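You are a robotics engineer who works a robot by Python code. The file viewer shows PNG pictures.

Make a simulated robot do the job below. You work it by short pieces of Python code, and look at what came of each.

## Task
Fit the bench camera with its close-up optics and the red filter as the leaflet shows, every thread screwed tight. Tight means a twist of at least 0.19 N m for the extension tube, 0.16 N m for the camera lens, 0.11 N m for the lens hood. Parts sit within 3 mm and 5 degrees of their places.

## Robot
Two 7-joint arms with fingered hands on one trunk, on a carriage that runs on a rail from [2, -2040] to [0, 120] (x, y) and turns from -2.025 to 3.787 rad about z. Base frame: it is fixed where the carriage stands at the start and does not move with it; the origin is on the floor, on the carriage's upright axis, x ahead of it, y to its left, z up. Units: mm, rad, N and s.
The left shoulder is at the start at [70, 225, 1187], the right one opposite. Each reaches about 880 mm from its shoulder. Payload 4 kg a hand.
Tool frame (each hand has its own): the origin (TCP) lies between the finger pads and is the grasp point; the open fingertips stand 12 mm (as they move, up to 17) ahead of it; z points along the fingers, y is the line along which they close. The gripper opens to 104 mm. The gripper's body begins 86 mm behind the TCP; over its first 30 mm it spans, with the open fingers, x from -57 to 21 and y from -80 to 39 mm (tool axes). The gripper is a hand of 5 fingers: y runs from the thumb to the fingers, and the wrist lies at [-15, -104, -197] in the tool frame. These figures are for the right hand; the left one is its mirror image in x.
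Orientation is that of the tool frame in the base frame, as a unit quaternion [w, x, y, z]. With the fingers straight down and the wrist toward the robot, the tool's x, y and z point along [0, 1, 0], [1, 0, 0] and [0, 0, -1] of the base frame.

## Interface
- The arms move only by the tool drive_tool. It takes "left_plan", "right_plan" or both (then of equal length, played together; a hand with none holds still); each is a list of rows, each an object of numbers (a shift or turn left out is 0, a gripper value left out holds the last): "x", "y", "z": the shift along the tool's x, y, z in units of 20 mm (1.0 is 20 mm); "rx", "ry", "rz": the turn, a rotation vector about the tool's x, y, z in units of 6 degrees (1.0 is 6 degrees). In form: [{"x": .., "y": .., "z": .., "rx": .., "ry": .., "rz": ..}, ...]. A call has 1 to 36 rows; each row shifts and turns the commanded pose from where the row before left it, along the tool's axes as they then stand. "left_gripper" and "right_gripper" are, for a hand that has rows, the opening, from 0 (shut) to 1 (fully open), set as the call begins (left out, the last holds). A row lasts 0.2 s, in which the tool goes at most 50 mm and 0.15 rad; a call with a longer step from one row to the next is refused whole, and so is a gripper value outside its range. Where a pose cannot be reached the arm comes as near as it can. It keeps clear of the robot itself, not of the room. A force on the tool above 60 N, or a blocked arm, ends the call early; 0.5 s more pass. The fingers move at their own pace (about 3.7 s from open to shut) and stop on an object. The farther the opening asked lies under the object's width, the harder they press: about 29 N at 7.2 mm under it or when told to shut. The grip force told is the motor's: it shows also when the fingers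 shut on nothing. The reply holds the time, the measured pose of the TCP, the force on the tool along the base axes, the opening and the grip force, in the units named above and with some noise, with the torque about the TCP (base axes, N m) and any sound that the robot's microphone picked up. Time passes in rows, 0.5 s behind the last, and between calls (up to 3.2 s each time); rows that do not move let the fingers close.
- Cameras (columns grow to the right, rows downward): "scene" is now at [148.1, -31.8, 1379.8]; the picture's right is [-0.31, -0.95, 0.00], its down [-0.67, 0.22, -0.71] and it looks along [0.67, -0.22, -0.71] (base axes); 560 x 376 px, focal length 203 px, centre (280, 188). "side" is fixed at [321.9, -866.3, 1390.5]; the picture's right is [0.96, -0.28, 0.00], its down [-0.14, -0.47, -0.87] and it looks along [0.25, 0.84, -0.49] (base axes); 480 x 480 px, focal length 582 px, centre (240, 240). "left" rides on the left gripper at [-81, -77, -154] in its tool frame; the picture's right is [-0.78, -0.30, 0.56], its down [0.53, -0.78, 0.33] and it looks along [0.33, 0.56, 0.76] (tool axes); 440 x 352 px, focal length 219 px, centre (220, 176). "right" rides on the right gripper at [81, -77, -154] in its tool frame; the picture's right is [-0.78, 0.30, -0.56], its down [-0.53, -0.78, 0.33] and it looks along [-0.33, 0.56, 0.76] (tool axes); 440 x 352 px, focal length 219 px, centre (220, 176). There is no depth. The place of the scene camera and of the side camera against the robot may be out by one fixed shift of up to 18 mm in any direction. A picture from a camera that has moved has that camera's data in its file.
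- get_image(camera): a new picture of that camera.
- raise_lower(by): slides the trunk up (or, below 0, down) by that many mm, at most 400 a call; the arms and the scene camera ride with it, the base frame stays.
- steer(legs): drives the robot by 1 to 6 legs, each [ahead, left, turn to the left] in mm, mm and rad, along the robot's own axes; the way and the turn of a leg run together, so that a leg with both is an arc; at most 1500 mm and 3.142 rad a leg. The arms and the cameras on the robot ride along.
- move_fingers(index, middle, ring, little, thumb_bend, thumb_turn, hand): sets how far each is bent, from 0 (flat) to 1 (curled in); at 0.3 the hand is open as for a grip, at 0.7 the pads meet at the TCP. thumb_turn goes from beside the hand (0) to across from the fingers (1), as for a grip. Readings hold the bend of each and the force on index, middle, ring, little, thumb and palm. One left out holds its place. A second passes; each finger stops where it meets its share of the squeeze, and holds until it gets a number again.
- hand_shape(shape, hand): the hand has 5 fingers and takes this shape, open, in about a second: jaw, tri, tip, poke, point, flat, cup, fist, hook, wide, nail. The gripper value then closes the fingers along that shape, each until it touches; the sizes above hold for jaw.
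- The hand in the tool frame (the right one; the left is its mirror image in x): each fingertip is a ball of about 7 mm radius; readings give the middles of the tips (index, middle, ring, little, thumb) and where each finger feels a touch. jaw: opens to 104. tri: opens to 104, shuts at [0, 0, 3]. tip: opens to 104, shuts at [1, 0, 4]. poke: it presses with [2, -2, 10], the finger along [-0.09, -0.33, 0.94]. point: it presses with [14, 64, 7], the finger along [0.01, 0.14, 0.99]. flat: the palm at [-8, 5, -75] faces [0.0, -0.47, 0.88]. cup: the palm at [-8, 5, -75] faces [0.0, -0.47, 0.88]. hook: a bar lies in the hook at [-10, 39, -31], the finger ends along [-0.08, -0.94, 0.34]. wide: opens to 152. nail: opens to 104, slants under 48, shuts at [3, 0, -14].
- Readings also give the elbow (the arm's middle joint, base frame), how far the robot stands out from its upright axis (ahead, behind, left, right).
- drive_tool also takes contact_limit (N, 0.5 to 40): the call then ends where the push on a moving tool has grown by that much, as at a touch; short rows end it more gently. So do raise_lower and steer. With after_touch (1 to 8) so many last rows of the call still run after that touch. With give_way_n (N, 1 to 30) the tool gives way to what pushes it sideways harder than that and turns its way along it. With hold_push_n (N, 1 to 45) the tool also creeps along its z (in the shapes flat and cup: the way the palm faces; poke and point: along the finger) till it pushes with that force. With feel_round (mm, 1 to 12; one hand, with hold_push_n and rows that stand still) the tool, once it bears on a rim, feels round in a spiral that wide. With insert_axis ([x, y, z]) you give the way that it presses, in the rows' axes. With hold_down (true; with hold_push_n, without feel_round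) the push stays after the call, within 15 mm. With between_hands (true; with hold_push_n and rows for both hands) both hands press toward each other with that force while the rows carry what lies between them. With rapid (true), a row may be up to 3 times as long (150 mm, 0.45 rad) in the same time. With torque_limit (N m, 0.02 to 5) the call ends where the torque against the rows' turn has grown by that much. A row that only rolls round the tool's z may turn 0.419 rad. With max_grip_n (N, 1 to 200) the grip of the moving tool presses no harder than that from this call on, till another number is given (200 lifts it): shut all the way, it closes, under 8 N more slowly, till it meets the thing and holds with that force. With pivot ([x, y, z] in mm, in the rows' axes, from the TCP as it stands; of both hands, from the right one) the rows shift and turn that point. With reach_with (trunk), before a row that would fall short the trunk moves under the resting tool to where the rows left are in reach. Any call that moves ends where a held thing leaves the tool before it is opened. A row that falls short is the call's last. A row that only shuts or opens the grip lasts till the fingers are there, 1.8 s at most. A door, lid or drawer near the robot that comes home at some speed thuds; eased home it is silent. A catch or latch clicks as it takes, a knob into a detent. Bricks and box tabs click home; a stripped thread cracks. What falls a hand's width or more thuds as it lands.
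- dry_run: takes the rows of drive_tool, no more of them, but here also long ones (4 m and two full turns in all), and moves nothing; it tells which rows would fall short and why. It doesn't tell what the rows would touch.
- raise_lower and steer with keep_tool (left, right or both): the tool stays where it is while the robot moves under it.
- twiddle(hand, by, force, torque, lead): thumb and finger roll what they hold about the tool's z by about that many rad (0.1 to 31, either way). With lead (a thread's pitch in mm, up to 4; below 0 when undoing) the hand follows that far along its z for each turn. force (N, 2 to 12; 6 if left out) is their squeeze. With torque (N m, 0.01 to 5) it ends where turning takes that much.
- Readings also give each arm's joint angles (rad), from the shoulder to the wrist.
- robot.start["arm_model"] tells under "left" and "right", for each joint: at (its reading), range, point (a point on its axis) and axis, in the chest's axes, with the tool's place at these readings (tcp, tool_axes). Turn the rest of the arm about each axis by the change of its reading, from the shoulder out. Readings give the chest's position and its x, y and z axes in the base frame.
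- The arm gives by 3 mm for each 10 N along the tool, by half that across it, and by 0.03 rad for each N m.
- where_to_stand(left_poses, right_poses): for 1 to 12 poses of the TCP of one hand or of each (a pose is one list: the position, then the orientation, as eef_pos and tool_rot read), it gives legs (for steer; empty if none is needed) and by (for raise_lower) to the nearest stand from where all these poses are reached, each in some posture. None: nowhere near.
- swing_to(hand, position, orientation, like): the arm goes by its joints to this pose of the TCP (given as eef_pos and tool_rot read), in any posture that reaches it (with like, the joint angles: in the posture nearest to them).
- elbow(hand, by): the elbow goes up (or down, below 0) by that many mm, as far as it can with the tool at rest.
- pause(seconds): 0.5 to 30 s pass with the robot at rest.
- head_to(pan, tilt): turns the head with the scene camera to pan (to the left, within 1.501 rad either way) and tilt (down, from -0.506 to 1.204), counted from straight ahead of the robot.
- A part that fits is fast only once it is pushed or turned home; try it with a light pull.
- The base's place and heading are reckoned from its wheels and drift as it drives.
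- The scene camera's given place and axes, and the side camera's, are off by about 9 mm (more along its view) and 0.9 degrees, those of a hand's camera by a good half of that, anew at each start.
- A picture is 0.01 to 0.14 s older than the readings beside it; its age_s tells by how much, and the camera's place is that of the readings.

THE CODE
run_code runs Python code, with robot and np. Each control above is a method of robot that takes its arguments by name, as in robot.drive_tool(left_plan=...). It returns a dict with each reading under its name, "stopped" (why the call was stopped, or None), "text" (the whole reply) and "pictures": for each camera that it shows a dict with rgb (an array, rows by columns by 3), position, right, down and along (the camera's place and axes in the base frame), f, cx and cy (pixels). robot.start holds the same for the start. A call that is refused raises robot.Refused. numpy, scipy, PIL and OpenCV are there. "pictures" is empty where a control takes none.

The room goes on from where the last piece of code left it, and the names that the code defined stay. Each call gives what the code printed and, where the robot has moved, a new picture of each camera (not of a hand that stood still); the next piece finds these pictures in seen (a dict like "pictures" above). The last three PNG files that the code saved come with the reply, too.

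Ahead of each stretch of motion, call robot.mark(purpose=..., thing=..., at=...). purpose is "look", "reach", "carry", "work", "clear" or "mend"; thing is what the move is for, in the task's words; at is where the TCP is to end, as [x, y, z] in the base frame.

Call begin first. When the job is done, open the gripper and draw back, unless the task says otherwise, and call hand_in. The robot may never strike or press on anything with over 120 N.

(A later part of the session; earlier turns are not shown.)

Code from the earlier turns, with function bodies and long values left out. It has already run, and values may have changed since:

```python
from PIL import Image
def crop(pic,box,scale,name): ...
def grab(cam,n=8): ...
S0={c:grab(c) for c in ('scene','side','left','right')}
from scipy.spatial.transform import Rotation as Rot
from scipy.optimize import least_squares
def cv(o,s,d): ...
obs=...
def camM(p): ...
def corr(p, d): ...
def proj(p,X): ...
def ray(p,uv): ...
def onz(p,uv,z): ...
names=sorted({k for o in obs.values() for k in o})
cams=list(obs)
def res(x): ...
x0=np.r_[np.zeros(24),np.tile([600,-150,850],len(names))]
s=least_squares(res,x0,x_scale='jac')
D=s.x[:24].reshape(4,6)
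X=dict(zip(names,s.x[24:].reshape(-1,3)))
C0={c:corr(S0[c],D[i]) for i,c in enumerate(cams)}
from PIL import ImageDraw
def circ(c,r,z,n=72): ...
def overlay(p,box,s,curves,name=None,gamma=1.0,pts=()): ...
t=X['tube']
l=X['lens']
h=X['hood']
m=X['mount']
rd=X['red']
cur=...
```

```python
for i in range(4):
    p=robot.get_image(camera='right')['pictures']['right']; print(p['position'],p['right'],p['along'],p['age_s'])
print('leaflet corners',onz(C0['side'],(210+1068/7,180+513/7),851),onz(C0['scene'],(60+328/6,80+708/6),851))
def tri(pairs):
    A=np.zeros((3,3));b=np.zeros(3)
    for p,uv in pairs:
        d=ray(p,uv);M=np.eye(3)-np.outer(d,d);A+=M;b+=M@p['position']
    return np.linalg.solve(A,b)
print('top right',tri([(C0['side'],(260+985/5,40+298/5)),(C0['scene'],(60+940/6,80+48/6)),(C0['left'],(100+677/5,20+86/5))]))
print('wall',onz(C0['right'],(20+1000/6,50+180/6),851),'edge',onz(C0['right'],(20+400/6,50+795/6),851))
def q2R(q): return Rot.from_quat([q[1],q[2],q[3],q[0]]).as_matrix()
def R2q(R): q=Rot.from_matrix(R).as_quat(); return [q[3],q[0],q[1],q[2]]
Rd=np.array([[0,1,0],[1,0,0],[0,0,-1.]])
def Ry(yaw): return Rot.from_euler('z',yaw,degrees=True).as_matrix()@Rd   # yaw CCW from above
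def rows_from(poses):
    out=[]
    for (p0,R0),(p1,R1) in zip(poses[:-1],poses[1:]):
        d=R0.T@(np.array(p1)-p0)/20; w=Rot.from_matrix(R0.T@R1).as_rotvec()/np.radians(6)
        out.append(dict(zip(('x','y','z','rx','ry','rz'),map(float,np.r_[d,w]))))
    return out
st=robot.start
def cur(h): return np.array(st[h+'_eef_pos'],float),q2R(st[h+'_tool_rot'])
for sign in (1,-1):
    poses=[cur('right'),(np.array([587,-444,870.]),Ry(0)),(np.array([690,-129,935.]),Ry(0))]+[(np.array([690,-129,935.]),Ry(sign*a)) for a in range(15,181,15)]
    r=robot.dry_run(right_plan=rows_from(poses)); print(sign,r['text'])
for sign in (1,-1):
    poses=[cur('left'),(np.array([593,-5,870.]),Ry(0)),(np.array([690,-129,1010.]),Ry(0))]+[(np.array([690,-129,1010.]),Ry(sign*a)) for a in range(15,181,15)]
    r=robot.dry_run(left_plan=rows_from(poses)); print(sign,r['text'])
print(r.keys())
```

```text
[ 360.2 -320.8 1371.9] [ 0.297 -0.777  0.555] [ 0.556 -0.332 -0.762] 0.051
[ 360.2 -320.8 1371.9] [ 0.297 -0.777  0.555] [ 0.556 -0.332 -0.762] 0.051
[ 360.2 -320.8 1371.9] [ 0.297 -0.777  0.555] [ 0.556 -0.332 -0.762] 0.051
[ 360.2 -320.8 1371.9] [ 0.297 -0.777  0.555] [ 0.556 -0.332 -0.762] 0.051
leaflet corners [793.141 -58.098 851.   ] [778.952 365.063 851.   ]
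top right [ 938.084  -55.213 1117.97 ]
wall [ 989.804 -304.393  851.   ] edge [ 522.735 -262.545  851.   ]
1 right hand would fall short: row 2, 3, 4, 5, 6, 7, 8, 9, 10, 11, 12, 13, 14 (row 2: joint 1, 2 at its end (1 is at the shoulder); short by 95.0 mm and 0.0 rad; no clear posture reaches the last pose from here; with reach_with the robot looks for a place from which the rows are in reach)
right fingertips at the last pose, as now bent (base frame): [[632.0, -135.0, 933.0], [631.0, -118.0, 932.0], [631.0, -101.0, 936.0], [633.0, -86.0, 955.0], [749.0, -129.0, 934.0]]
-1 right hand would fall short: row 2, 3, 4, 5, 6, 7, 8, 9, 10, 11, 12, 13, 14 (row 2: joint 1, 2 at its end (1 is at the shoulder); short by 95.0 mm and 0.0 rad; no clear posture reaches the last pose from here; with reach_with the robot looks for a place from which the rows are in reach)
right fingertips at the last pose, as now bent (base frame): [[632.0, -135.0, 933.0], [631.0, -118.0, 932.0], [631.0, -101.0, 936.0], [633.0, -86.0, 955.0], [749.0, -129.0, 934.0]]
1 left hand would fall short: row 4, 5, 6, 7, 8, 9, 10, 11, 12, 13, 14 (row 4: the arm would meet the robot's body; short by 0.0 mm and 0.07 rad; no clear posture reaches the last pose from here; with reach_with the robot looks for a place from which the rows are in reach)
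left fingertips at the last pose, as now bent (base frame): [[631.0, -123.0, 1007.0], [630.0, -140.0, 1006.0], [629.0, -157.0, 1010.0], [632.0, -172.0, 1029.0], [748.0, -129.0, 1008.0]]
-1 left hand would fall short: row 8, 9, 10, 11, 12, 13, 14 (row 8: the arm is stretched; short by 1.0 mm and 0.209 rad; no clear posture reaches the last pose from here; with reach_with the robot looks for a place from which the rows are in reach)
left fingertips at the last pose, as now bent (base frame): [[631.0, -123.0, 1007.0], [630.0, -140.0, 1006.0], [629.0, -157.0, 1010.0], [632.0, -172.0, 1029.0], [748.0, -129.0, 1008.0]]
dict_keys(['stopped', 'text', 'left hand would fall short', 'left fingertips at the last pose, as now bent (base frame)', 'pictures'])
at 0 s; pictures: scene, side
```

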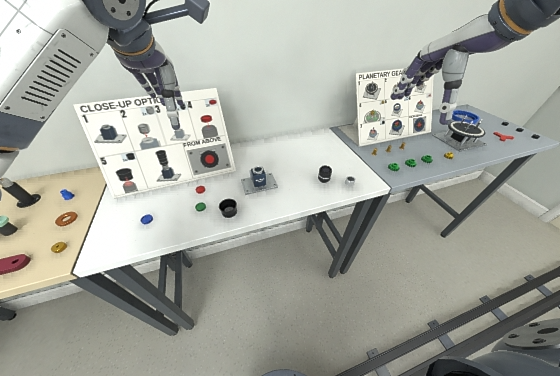

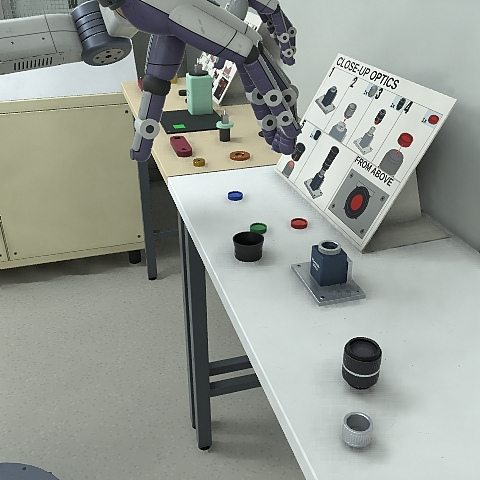

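```python
AM=robot.start['arm_model']
def fk(h,q,chest=np.array([0,0,1186.7]),full=False):
    m=AM[h]; R=np.eye(3); t=np.zeros(3); pts=[]
    for i in range(7):
        a=np.array(m['axis'][i]);a/=np.linalg.norm(a); p=np.array(m['point'][i])
        pts.append(R@p+t+chest)
        Ri=Rot.from_rotvec(a*(q[i]-m['at'][i])).as_matrix()
        t=t+R@(p-Ri@p); R=R@Ri
    P=R@np.array(m['tcp'])+t+chest; RR=R@np.array(m['tool_axes']).T
    return (P,RR,pts) if full else (P,RR)
def ik(h,P,R,q0,chest=np.array([0,0,1186.7]),w=1.0):
    rg=np.array(AM[h]['range'])
    def f(q):
        p,r=fk(h,q,chest); return np.r_[p-P,300*Rot.from_matrix(r@R.T).as_rotvec(),w*(q-q0)]
    s=least_squares(f,np.clip(q0,rg[:,0]+.03,rg[:,1]-.03),bounds=(rg[:,0]+.02,rg[:,1]-.02))
    return s.x,np.linalg.norm(s.fun[:6])
qn=np.array([1.2,0.5,0.9,1.5,-0.9,1.6,-1.2])
print(fk('right',qn,full=True))
for name,Pp in (('tube',[587,-444,870]),('tube+',[587,-444,970]),('lens',[633,-361,895]),('mount',[690,-129,935]),('mount+',[690,-129,1010])):
    for sign in (1,-1):
        q=qn
        for a in range(0,121,20):
            q,e=ik('right',np.array(Pp),Ry(sign*a),q)
            print(name,sign*a,q.round(2),round(e,1),fk('right',q,full=True)[2][3].round())
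            if e>5:break
```

```text
(array([ 296.028, -501.856, 1476.321]), array([[ 0.297,  0.718, -0.63 ],
       [-0.651,  0.635,  0.417],
       [ 0.699,  0.286,  0.655]]), [array([  70. , -155. , 1186.7]), array([  70. , -225. , 1186.7]), array([ 153.452, -273.912, 1154.206]), array([ 345.591, -401.74 , 1092.847]), array([ 355.229, -484.028, 1156.248]), array([ 340.821, -640.657, 1306.686]), array([ 336.926, -601.245, 1344.937])])
tube 0 [ 0.43  0.97 -0.29  1.6  -2.25  1.14 -2.94] 0.0 [ 169. -502. 1014.]
tube 20 [ 1.99  1.15 -2.53  1.6  -1.57  0.35 -2.98] 29.7 [ 214. -530. 1233.]
tube 0 [ 0.43  0.97 -0.29  1.6  -2.25  1.14 -2.94] 0.0 [ 169. -502. 1014.]
tube -20 [ 0.43  0.89 -0.28  1.67 -2.54  1.29 -2.53] 0.0 [ 178. -486.  997.]
tube -40 [ 0.48  0.8  -0.31  1.67 -2.77  1.51 -2.21] 0.0 [ 198. -464.  981.]
tube -60 [ 0.61  0.79 -0.48  1.61 -2.84  1.69 -1.85] 0.0 [ 225. -460.  995.]
tube -80 [ 0.75  0.75 -0.62  1.49 -2.84  1.87 -1.53] 0.0 [ 256. -448. 1009.]
tube -100 [ 0.94  0.74 -0.86  1.32 -2.66  1.99 -1.17] 0.0 [ 288. -443. 1043.]
tube -120 [ 1.2   0.73 -1.26  1.11 -2.28  1.99 -0.78] 0.0 [ 320. -437. 1095.]
tube+ 0 [ 0.6   1.01 -0.26  1.66 -2.17  1.36 -2.92] 0.0 [ 190. -511. 1046.]
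tube+ 20 [ 2.18  1.24 -2.4   1.69 -1.57  0.65 -2.98] 37.9 [ 179. -542. 1244.]
tube+ 0 [ 0.6   1.01 -0.26  1.66 -2.17  1.36 -2.92] 0.0 [ 190. -511. 1046.]
tube+ -20 [ 0.62  0.96 -0.29  1.73 -2.42  1.5  -2.54] 0.0 [ 202. -500. 1036.]
tube+ -40 [ 0.68  0.88 -0.34  1.73 -2.64  1.7  -2.23] 0.0 [ 225. -482. 1026.]
tube+ -60 [ 0.76  0.78 -0.4   1.67 -2.82  1.91 -1.98] 0.0 [ 254. -458. 1020.]
tube+ -80 [ 1.07  0.89 -0.88  1.55 -2.57  1.99 -1.47] 0.0 [ 274. -479. 1088.]
tube+ -100 [ 1.43  0.88 -1.41  1.39 -2.21  1.99 -1.02] 0.0 [ 300. -474. 1158.]
tube+ -120 [ 1.61  0.78 -1.71  1.19 -1.91  1.99 -0.72] 0.0 [ 325. -451. 1195.]
lens 0 [ 0.67  0.82 -0.5   1.59 -2.37  1.25 -2.78] 0.0 [ 232. -468. 1012.]
lens 20 [ 1.72  1.04 -2.08  1.51 -1.58  0.56 -2.98] 5.8 [ 255. -510. 1205.]
lens 0 [ 0.67  0.82 -0.5   1.59 -2.37  1.25 -2.78] 0.0 [ 232. -468. 1012.]
lens -20 [ 0.68  0.75 -0.5   1.63 -2.63  1.42 -2.41] 0.0 [ 244. -450.  999.]
lens -40 [ 0.72  0.66 -0.52  1.6  -2.83  1.63 -2.11] 0.0 [ 264. -425.  991.]
lens -60 [ 0.85  0.64 -0.71  1.5  -2.84  1.8  -1.75] 0.0 [ 290. -419. 1014.]
lens -80 [ 0.95  0.57 -0.79  1.35 -2.84  1.96 -1.46] 0.0 [ 317. -397. 1027.]
lens -100 [ 1.21  0.58 -1.2   1.15 -2.45  1.99 -1.01] 0.0 [ 348. -396. 1090.]
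lens -120 [ 1.36  0.5  -1.45  0.91 -2.13  1.99 -0.71] 0.0 [ 372. -370. 1126.]
mount 0 [ 1.06  0.41 -0.92  1.43 -2.56  1.41 -2.4 ] 0.0 [ 354. -346. 1042.]
mount 20 [ 1.06  0.46 -0.88  1.39 -2.33  1.27 -2.8 ] 0.0 [ 348. -361. 1045.]
mount 40 [ 1.65  0.58 -1.88  1.37 -1.57  0.68 -2.98] 17.1 [ 364. -397. 1205.]
mount 0 [ 1.06  0.41 -0.92  1.43 -2.56  1.41 -2.4 ] 0.0 [ 354. -346. 1042.]
mount -20 [ 1.07  0.33 -0.93  1.39 -2.73  1.6  -2.08] 0.0 [ 363. -319. 1041.]
mount -40 [ 1.11  0.22 -0.94  1.28 -2.84  1.77 -1.81] 0.0 [ 375. -285. 1047.]
mount -60 [ 1.18  0.13 -0.99  1.09 -2.84  1.91 -1.52] 0.0 [ 388. -252. 1067.]
mount -80 [ 1.27  0.02 -1.03  0.82 -2.78  1.99 -1.25] 0.0 [ 398. -214. 1095.]
mount -100 [ 1.39 -0.18 -0.98  0.34 -2.77  1.95 -1.06] 0.0 [ 398. -149. 1137.]
mount -120 [ 1.46 -0.24 -1.04  0.12 -2.59  1.96 -0.8 ] 22.7 [ 396. -129. 1161.]
mount+ 0 [ 1.2   0.41 -0.9   1.44 -2.47  1.53 -2.42] 0.0 [ 371. -346. 1082.]
mount+ 20 [ 1.18  0.45 -0.86  1.41 -2.27  1.4  -2.8 ] 0.0 [ 364. -360. 1081.]
mount+ 40 [ 1.7   0.61 -1.73  1.39 -1.57  0.86 -2.98] 20.3 [ 358. -404. 1222.]
mount+ 0 [ 1.2   0.41 -0.9   1.44 -2.47  1.53 -2.42] 0.0 [ 371. -346. 1082.]
mount+ -20 [ 1.22  0.33 -0.93  1.4  -2.63  1.7  -2.1 ] 0.0 [ 381. -320. 1084.]
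mount+ -40 [ 1.25  0.23 -0.94  1.29 -2.75  1.88 -1.84] 0.0 [ 391. -286. 1091.]
mount+ -60 [ 1.35  0.16 -1.07  1.1  -2.67  1.99 -1.51] 0.0 [ 402. -261. 1122.]
mount+ -80 [ 1.54  0.08 -1.41  0.84 -2.29  1.99 -1.15] 0.0 [ 410. -232. 1179.]
mount+ -100 [ 1.6  -0.12 -1.57  0.39 -2.09  1.99 -1.01] 0.0 [ 405. -163. 1198.]
mount+ -120 [ 1.65 -0.25 -2.4   0.12 -1.18  1.99 -0.82] 21.4 [ 396. -129. 1198.]
at 0 s; pictures: none, as the robot has not moved
```

```python
qn=np.array([1.1,0.6,-0.9,1.5,0.8,-1.4,0.5])
for name,Pp in (('tube',[587,-444,870]),('tube+',[587,-444,970]),('lens',[633,-361,895]),('mount',[690,-129,935]),('mount+',[690,-129,1010])):
    for sign in (1,-1):
        q=qn
        for a in range(0,181 if 'mount' in name else 61,20):
            q,e=ik('right',np.array(Pp),Ry(sign*a),q)
            print(name,sign*a,q.round(2),round(e,1),fk('right',q,full=True)[2][3].round())
            if e>5:break
q0=np.array(AM['right']['at'])
for yaw in (0,20,40):
    q1,e=ik('right',np.array([587,-444,960]),Ry(yaw),np.array([0.8,1.0,-0.6,1.6,1.0,-1.2,0.2]))
    print(yaw,q1,e)
    for s_ in np.linspace(0,1,9):
        p,R,pts=fk('right',q0+(q1-q0)*s_,full=True); print('  ',p.round(),R[:,2].round(2),pts[5].round(),pts[3].round())
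```

```text
tube 0 [ 0.73  1.2  -0.84  1.6   1.06 -0.9   0.39] 0.0 [ 172. -536. 1092.]
tube 20 [ 0.72  1.17 -0.78  1.47  1.41 -0.89 -0.22] 0.0 [ 176. -533. 1087.]
tube 40 [ 0.75  1.09 -0.71  1.3   1.64 -1.07 -0.76] 0.0 [ 196. -521. 1074.]
tube 60 [ 0.86  0.99 -0.71  1.09  1.73 -1.32 -1.19] 0.0 [ 230. -502. 1068.]
tube 0 [ 0.73  1.2  -0.84  1.6   1.06 -0.9   0.39] 0.0 [ 172. -536. 1092.]
tube -20 [ 0.72  1.14 -0.81  1.67  0.77 -1.1   0.87] 0.0 [ 181. -529. 1080.]
tube -40 [ 0.74  1.05 -0.81  1.67  0.6  -1.36  1.21] 0.0 [ 202. -514. 1063.]
tube -60 [ 0.79  0.94 -0.81  1.61  0.5  -1.61  1.48] 0.0 [ 230. -492. 1047.]
tube+ 0 [ 0.87  1.23 -0.75  1.66  1.15 -1.13  0.35] 0.0 [ 177. -541. 1116.]
tube+ 20 [ 0.86  1.21 -0.69  1.54  1.42 -1.12 -0.16] 0.0 [ 181. -538. 1112.]
tube+ 40 [ 0.9   1.13 -0.65  1.37  1.62 -1.27 -0.64] 0.0 [ 203. -527. 1102.]
tube+ 60 [ 1.    1.02 -0.66  1.16  1.7  -1.49 -1.05] 0.0 [ 236. -509. 1099.]
tube+ 0 [ 0.87  1.23 -0.75  1.66  1.15 -1.13  0.35] 0.0 [ 177. -541. 1116.]
tube+ -20 [ 0.89  1.18 -0.76  1.73  0.9  -1.3   0.79] 0.0 [ 189. -534. 1108.]
tube+ -40 [ 0.93  1.09 -0.78  1.73  0.72 -1.55  1.13] 0.0 [ 214. -520. 1096.]
tube+ -60 [ 0.98  0.98 -0.8   1.67  0.61 -1.79  1.4 ] 0.0 [ 244. -500. 1086.]
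lens 0 [ 0.84  0.96 -0.8   1.59  0.89 -1.12  0.49] 0.0 [ 233. -495. 1059.]
lens 20 [ 0.84  0.96 -0.76  1.48  1.18 -1.05 -0.02] 0.0 [ 233. -496. 1060.]
lens 40 [ 0.87  0.91 -0.71  1.32  1.43 -1.15 -0.55] 0.0 [ 247. -485. 1057.]
lens 60 [ 0.95  0.82 -0.7   1.11  1.57 -1.34 -1.  ] 0.0 [ 275. -465. 1059.]
lens 0 [ 0.84  0.96 -0.8   1.59  0.89 -1.12  0.49] 0.0 [ 233. -495. 1059.]
lens -20 [ 0.84  0.9  -0.8   1.63  0.65 -1.32  0.89] 0.0 [ 246. -481. 1047.]
lens -40 [ 0.87  0.8  -0.81  1.6   0.49 -1.55  1.2 ] 0.0 [ 267. -459. 1037.]
lens -60 [ 0.91  0.69 -0.81  1.5   0.38 -1.77  1.46] 0.0 [ 292. -430. 1030.]
mount 0 [ 1.08  0.43 -0.95  1.43  0.61 -1.4   0.76] 0.0 [ 355. -350. 1048.]
mount 20 [ 1.08  0.47 -0.92  1.39  0.83 -1.25  0.36] 0.0 [ 349. -365. 1051.]
mount 40 [ 1.09  0.47 -0.87  1.28  1.08 -1.21 -0.12] 0.0 [ 351. -364. 1054.]
mount 60 [ 1.12  0.41 -0.82  1.1   1.3  -1.29 -0.6 ] 0.0 [ 362. -348. 1062.]
mount 80 [ 1.2   0.32 -0.8   0.84  1.43 -1.45 -1.06] 0.0 [ 381. -317. 1082.]
mount 100 [ 1.36  0.15 -0.81  0.39  1.47 -1.63 -1.56] 0.0 [ 404. -260. 1128.]
mount 120 [ 1.46  0.03 -0.89  0.12  1.48 -1.77 -1.97] 21.1 [ 410. -219. 1161.]
mount 0 [ 1.08  0.43 -0.95  1.43  0.61 -1.4   0.76] 0.0 [ 355. -350. 1048.]
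mount -20 [ 1.09  0.34 -0.97  1.39  0.44 -1.59  1.08] 0.0 [ 365. -323. 1047.]
mount -40 [ 1.12  0.23 -0.97  1.28  0.32 -1.77  1.35] 0.0 [ 376. -288. 1051.]
mount -60 [ 1.16  0.12 -0.95  1.09  0.25 -1.92  1.59] 0.0 [ 386. -248. 1062.]
mount -80 [ 1.27  0.02 -1.03  0.82  0.37 -1.99  1.89] 0.0 [ 398. -214. 1095.]
mount -100 [ 1.39 -0.17 -0.98  0.34  0.38 -1.95  2.08] 0.0 [ 398. -150. 1137.]
mount -120 [ 1.45 -0.24 -0.86  0.12  0.38 -1.97  2.34] 22.6 [ 396. -129. 1161.]
mount+ 0 [ 1.21  0.42 -0.92  1.44  0.68 -1.52  0.73] 0.0 [ 371. -348. 1085.]
mount+ 20 [ 1.19  0.46 -0.87  1.41  0.89 -1.39  0.35] 0.0 [ 364. -362. 1084.]
mount+ 40 [ 1.2   0.45 -0.82  1.3   1.11 -1.35 -0.09] 0.0 [ 366. -361. 1085.]
mount+ 60 [ 1.23  0.4  -0.77  1.12  1.3  -1.42 -0.55] 0.0 [ 375. -345. 1094.]
mount+ 80 [ 1.31  0.31 -0.75  0.86  1.42 -1.56 -0.99] 0.0 [ 390. -315. 1115.]
mount+ 100 [ 1.45  0.15 -0.77  0.43  1.46 -1.73 -1.47] 0.0 [ 407. -264. 1161.]
mount+ 120 [ 1.57  0.03 -0.85  0.12  1.46 -1.86 -1.91] 19.8 [ 410. -219. 1198.]
mount+ 0 [ 1.21  0.42 -0.92  1.44  0.68 -1.52  0.73] 0.0 [ 371. -348. 1085.]
mount+ -20 [ 1.23  0.34 -0.95  1.4   0.53 -1.7   1.05] 0.0 [ 381. -322. 1088.]
mount+ -40 [ 1.26  0.24 -0.96  1.29  0.41 -1.87  1.32] 0.0 [ 391. -289. 1094.]
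mount+ -60 [ 1.35  0.16 -1.07  1.1   0.47 -1.99  1.63] 0.0 [ 402. -261. 1122.]
mount+ -80 [ 1.54  0.08 -1.41  0.84  0.85 -1.99  1.99] 0.0 [ 410. -232. 1179.]
mount+ -100 [ 1.6  -0.12 -1.57  0.39  1.06 -1.99  2.14] 0.0 [ 405. -163. 1198.]
mount+ -120 [ 1.65 -0.25 -2.41  0.12  1.97 -1.99  2.32] 21.3 [ 396. -129. 1198.]
0 [ 0.71   1.157 -0.531  1.659  1.082 -1.192  0.311] 0.0017946261989249617
   [ 438. -404. 1216.] [ 0.  0. -1.] [ 334. -419. 1413.] [  70. -551. 1287.]
   [ 468. -327. 1248.] [ 0.09  0.66 -0.74] [ 345. -451. 1387.] [  72. -558. 1257.]
   [ 499. -306. 1325.] [ 0.2   0.98 -0.09] [ 358. -476. 1357.] [  77. -563. 1228.]
   [ 537. -357. 1391.] [0.35 0.73 0.58] [ 373. -494. 1324.] [  86. -565. 1199.]
   [ 582. -454. 1395.] [0.55 0.09 0.83] [ 392. -504. 1288.] [  99. -564. 1172.]
   [ 624. -540. 1318.] [ 0.7  -0.52  0.5 ] [ 413. -505. 1253.] [ 115. -560. 1147.]
   [ 645. -569. 1188.] [ 0.67 -0.72 -0.18] [ 435. -498. 1219.] [ 134. -554. 1124.]
   [ 633. -530. 1055.] [ 0.41 -0.47 -0.78] [ 459. -482. 1186.] [ 155. -544. 1104.]
   [ 587. -444.  960.] [-0. -0. -1.] [ 483. -459. 1157.] [ 178. -532. 1087.]
20 [ 0.716  1.13  -0.481  1.535  1.336 -1.192 -0.185] 0.003990822271005656
   [ 438. -404. 1216.] [ 0.  0. -1.] [ 334. -419. 1413.] [  70. -551. 1287.]
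   [ 467. -327. 1253.] [ 0.09  0.66 -0.74] [ 345. -455. 1390.] [  72. -558. 1256.]
   [ 496. -312. 1338.] [ 0.18  0.98 -0.09] [ 358. -486. 1361.] [  78. -563. 1226.]
   [ 534. -375. 1409.] [0.31 0.74 0.59] [ 374. -509. 1329.] [  88. -565. 1196.]
   [ 580. -484. 1410.] [0.5  0.1  0.86] [ 394. -524. 1293.] [ 101. -564. 1168.]
   [ 624. -577. 1324.] [ 0.65 -0.53  0.55] [ 416. -529. 1257.] [ 118. -559. 1143.]
   [ 647. -602. 1183.] [ 0.66 -0.74 -0.14] [ 440. -526. 1222.] [ 138. -552. 1119.]
   [ 636. -548. 1045.] [ 0.43 -0.49 -0.76] [ 467. -514. 1188.] [ 160. -542. 1099.]
   [ 587. -444.  960.] [-0. -0. -1.] [ 494. -494. 1157.] [ 184. -529. 1083.]
40 [ 0.768  1.037 -0.418  1.365  1.487 -1.359 -0.651] 0.006942784151380035
   [ 438. -404. 1216.] [ 0.  0. -1.] [ 334. -419. 1413.] [  70. -551. 1287.]
   [ 471. -331. 1264.] [ 0.11  0.67 -0.73] [ 344. -463. 1393.] [  72. -559. 1253.]
   [ 501. -329. 1362.] [ 0.2   0.98 -0.05] [ 357. -501. 1366.] [  80. -564. 1219.]
   [ 536. -415. 1437.] [0.31 0.7  0.64] [ 375. -530. 1333.] [  92. -565. 1186.]
   [ 579. -544. 1426.] [0.45 0.03 0.89] [ 396. -550. 1297.] [ 108. -562. 1156.]
   [ 621. -641. 1319.] [ 0.57 -0.6   0.55] [ 422. -559. 1259.] [ 129. -555. 1128.]
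   [ 646. -650. 1162.] [ 0.59 -0.8  -0.15] [ 451. -557. 1222.] [ 153. -545. 1104.]
   [ 636. -569. 1025.] [ 0.4  -0.5  -0.77] [ 483. -545. 1187.] [ 180. -531. 1085.]
   [ 587. -444.  960.] [-0. -0. -1.] [ 517. -523. 1157.] [ 208. -513. 1070.]
at 0 s; pictures: none, as the robot has not moved
```

```python
LOG=[]
def show(r,h,extra=False):
    global st
    st={**st,**{k:v for k,v in r.items() if k!='pictures'}}; LOG.append(r)
    R=q2R(r[h+'_tool_rot']); yaw=np.degrees(np.arctan2(R[1,1],R[0,1]))
    print('t',r['clock'],'stop',r['stopped'],'| pos',r[h+'_eef_pos'],'yaw %.1f'%yaw,'z',R[:,2].round(3),'F',r[h+'_contact_force'],'T',r[h+'_torque'],'open',r[h+'_opening'],'grip',r[h+'_grasp_force'],'ff',r[h+'_finger forces'])
    base=set(robot.start.keys())
    for k in r:
        if k not in base: print('    ',k,':',r[k])
    if extra: print('    tips',r[h+'_fingertips'],'q',r[h+'_joint angles'],'elbow',r[h+'_elbow'],'chest',r['chest position'])
robot.mark(purpose='reach',thing='extension tube',at=[587,-444,878])
r=robot.hand_shape(shape='tri',hand='right'); show(r,'right',True)
Ph=np.array([587,-444,975.])
q1,e=ik('right',Ph,Ry(20),np.array([0.85,1.15,-0.7,1.55,1.3,-1.15,-0.15]))
try:
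    r=robot.swing_to(hand='right',position=Ph.tolist(),orientation=[float(v) for v in R2q(Ry(20))],like=q1.tolist()); show(r,'right',True)
except robot.Refused as e: print('refused',e)
```

```text
t 0.9 stop None | pos [438.2, -403.5, 1215.7] yaw 0.0 z [ 0.  0. -1.] F [-1.1, 0.2, 0.2] T [0.02, -0.01, -0.01] open 102.5 grip 0.2 ff [0.0, 0.0, 0.0, 0.0, 0.0, 0.0]
    tips [[7.8, 57.8, 2.6], [-8.7, 59.9, 4.4], [-25.0, -7.2, -50.5], [-35.9, -9.3, -56.1], [0.8, -58.9, 2.7]] q [0.185, 1.843, 0.367, 1.972, -1.386, 1.379, -2.648] elbow [71.7, -552.8, 1287.1] chest [-0.6, -0.2, 1186.7]
t 5.2 stop None | pos [587.9, -444.2, 974.3] yaw 20.1 z [ 0.003  0.005 -1.   ] F [0.1, 0.1, -0.5] T [-0.03, 0.02, 0.02] open 102.5 grip 0.0 ff [0.1, 0.0, 0.1, 0.0, 0.0, 0.1]
    tips [[7.8, 57.8, 2.6], [-8.7, 59.9, 4.4], [-24.7, -7.7, -55.2], [-36.0, -8.2, -61.5], [-0.9, -59.4, 2.6]] q [0.822, 1.183, -0.613, 1.538, 1.401, -1.161, -0.166] elbow [183.7, -535.5, 1103.5] chest [-0.5, -0.2, 1186.5]
at 5 s; pictures: scene, right, side
```

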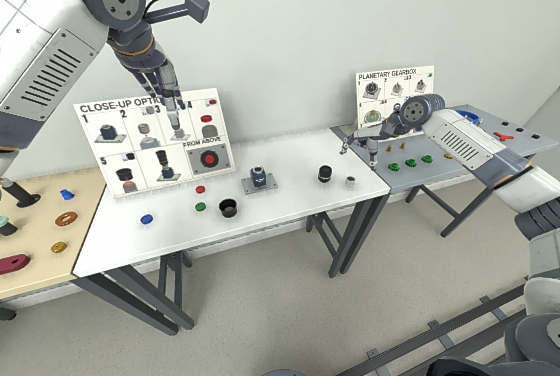

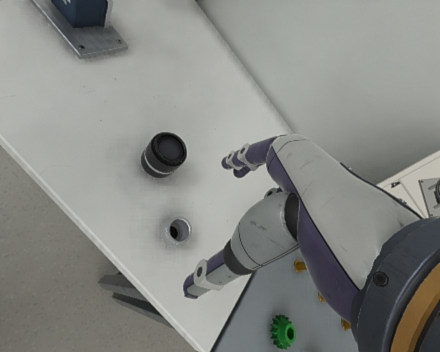

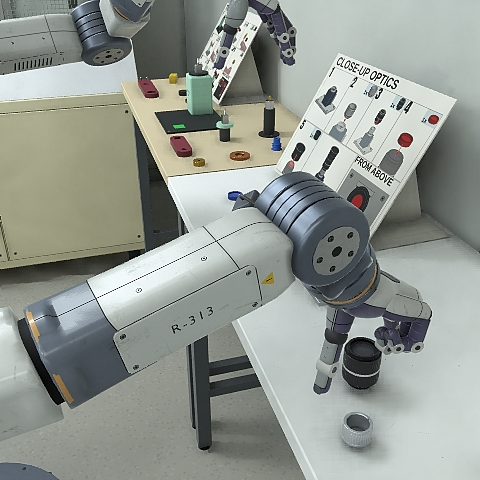

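```python
R1=grab('right'); Sd1=grab('side')
P_,R_=cur('right'); print(R_.T@(R1['position']-P_), camM(R1)@R_)
P0_,R0_=np.array(robot.start['right_eef_pos']),q2R(robot.start['right_tool_rot']); print(R0_.T@(S0['right']['position']-P0_),camM(S0['right'])@R0_)
c1=corr(R1,D[2])
curv=[circ(t,16,t[2]),circ(t,12.5,t[2]),circ(t,16,t[2]-20),circ(l,20,l[2]),circ(l,16.5,l[2]),circ(l,23,l[2]-27)]
tips=[P_+R_@np.array(v) for v in st['right_fingertips']]
overlay(c1,(130,120,260,310),6,curv,'a.png',.7,pts=tips)
overlay(c1,(30,0,140,70),8,[],'b.png',.7,pts=[X['FR'],X['BR']])
overlay(C0['side'],(300,290,440,410),8,[],'c.png',.7,pts=tips)
```

```text
[  82.509  -78.266 -156.504] [[-0.777  0.297 -0.555]
 [-0.534 -0.778  0.331]
 [-0.334  0.554  0.763]]
[  82.7  -78.1 -156.2] [[-0.777  0.297 -0.555]
 [-0.535 -0.776  0.333]
 [-0.332  0.556  0.762]]
at 5 s; pictures: a.png, b.png, c.png
```

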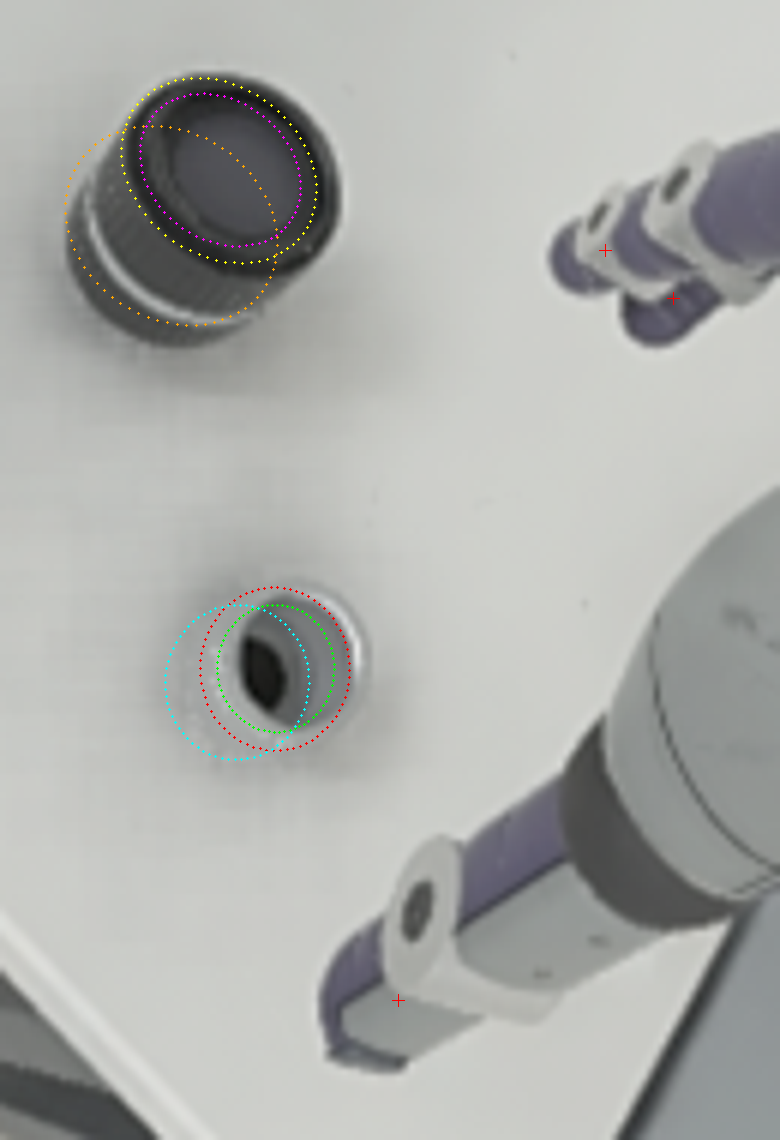

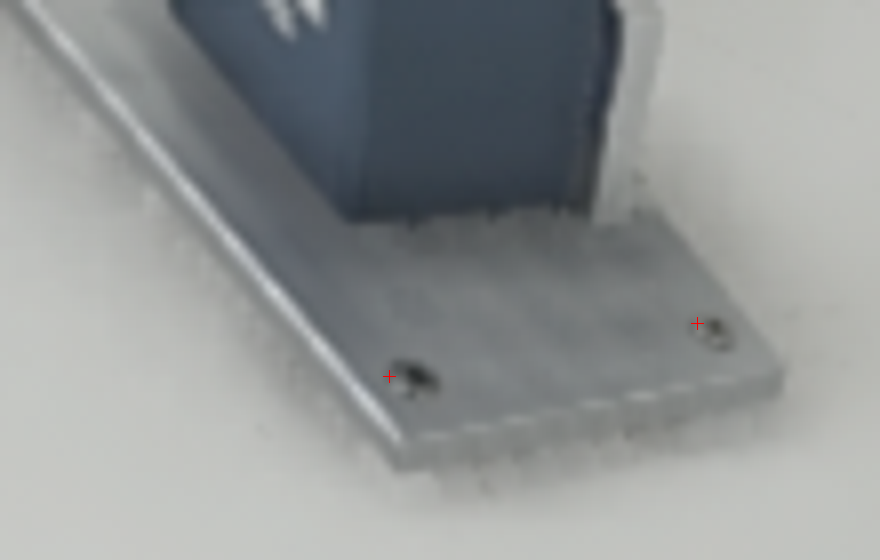

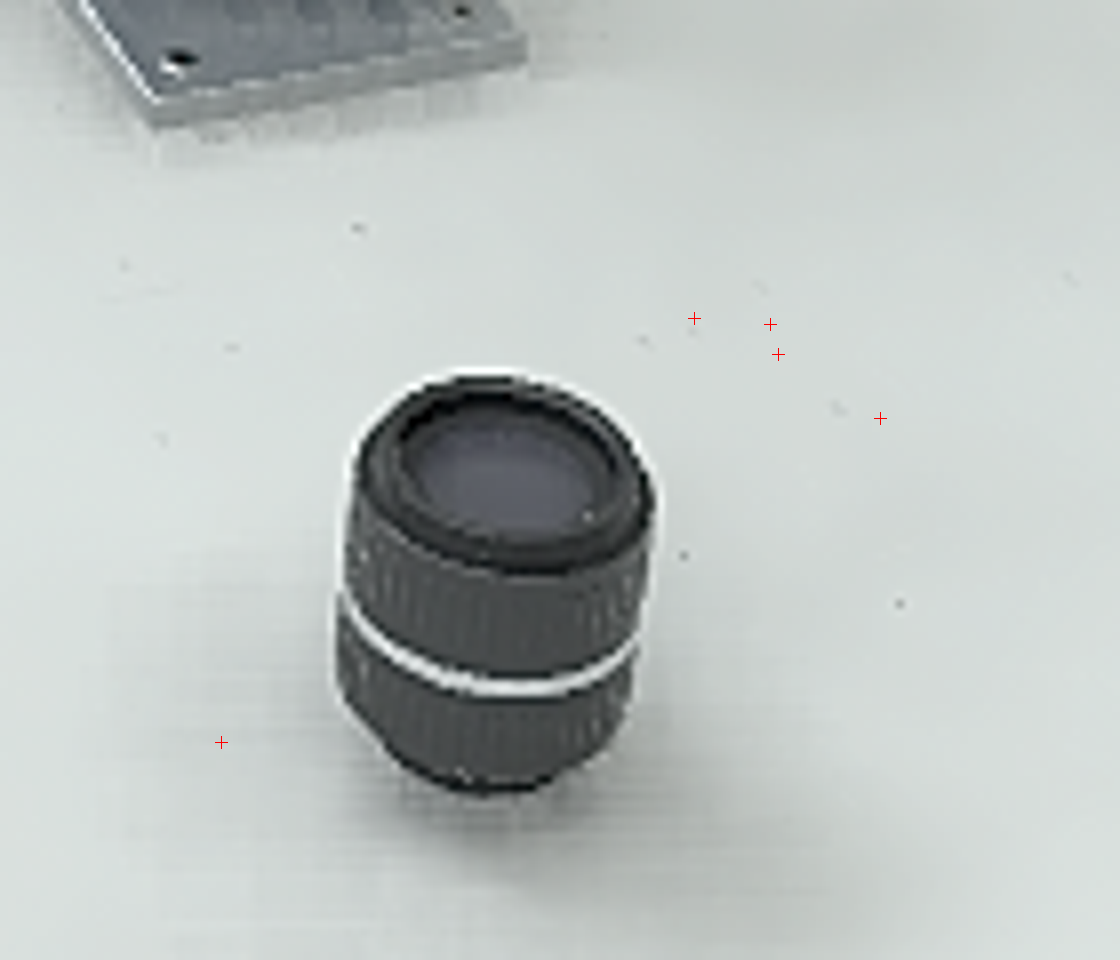

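```python
Sc1=grab('scene')
overlay(corr(Sd1,D[0]),(300,290,440,410),8,[],'a.png',.7,pts=tips)
overlay(corr(Sc1,D[3]),(325,115,400,195),12,[],'b.png',.7,pts=tips)
overlay(R1,(135,125,200,250),9,[],'c.png',.55)
```

```text
at 5 s; pictures: a.png, b.png, c.png
```

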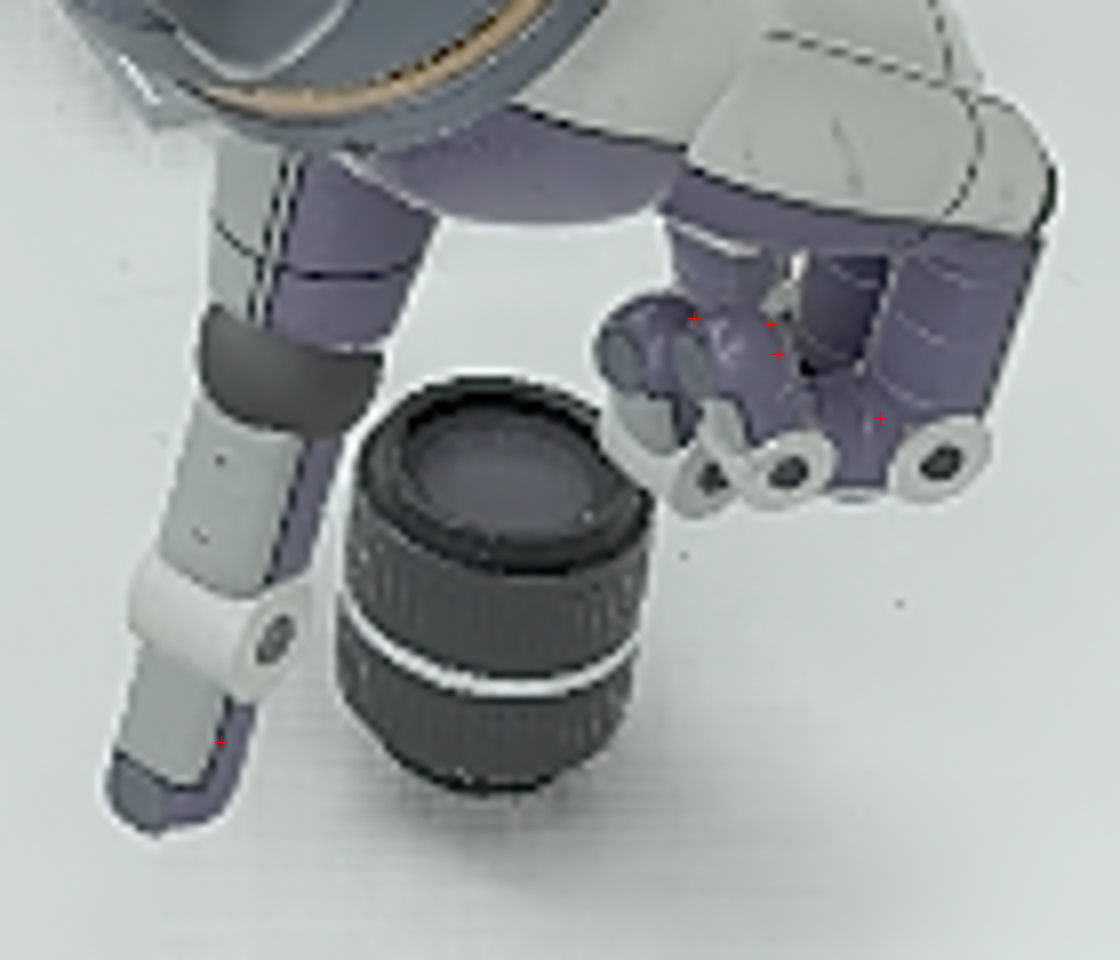

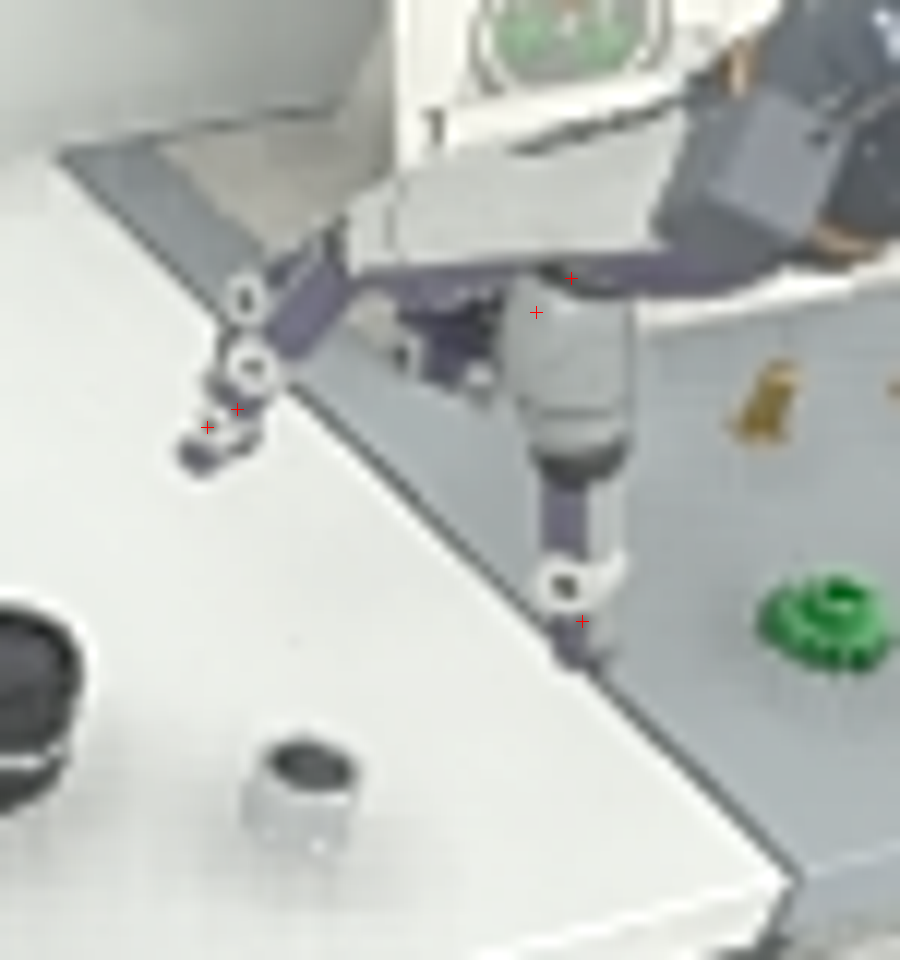

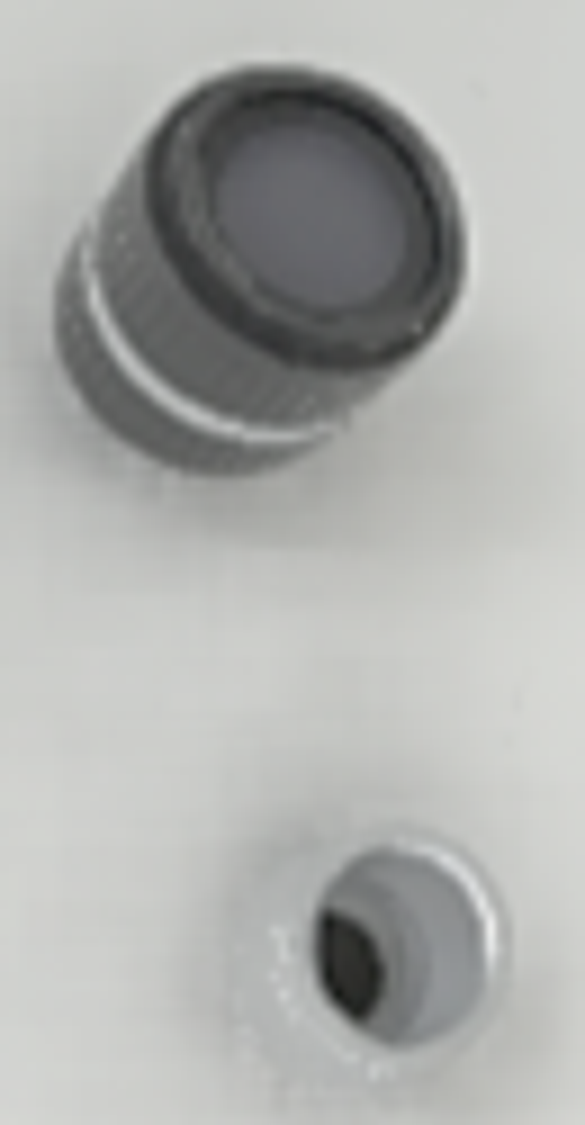

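```python
def tipsW(s,h): 
    P=np.array(s[h+'_eef_pos']);R=q2R(s[h+'_tool_rot']); return [P+R@np.array(v) for v in s[h+'_fingertips']]
tl=tipsW(robot.start,'left'); tr=tipsW(robot.start,'right')
def hcat(ims,name):
    W=sum(i.width for i in ims);H=max(i.height for i in ims);o=Image.new('RGB',(W,H));x=0
    for i in ims:o.paste(i,(x,0));x+=i.width
    o.save(name)
hcat([overlay(C0['side'],(120,100,180,170),10,[],None,.7,pts=tr),overlay(corr(Sd1,D[0]),(210,0,310,70),10,[],None,.7,pts=tl)],'a.png')
hcat([overlay(C0['scene'],(150,80,200,140),12,[],None,.7,pts=tl),overlay(C0['scene'],(385,70,460,130),12,[],None,.7,pts=tr)],'b.png')
hcat([overlay(C0['left'],(170,135,230,195),10,[],None,.7,pts=tl),overlay(C0['left'],(215,260,275,320),10,[],None,.7,pts=tl)],'c.png')
```

```text
at 5 s; pictures: a.png, b.png, c.png
```

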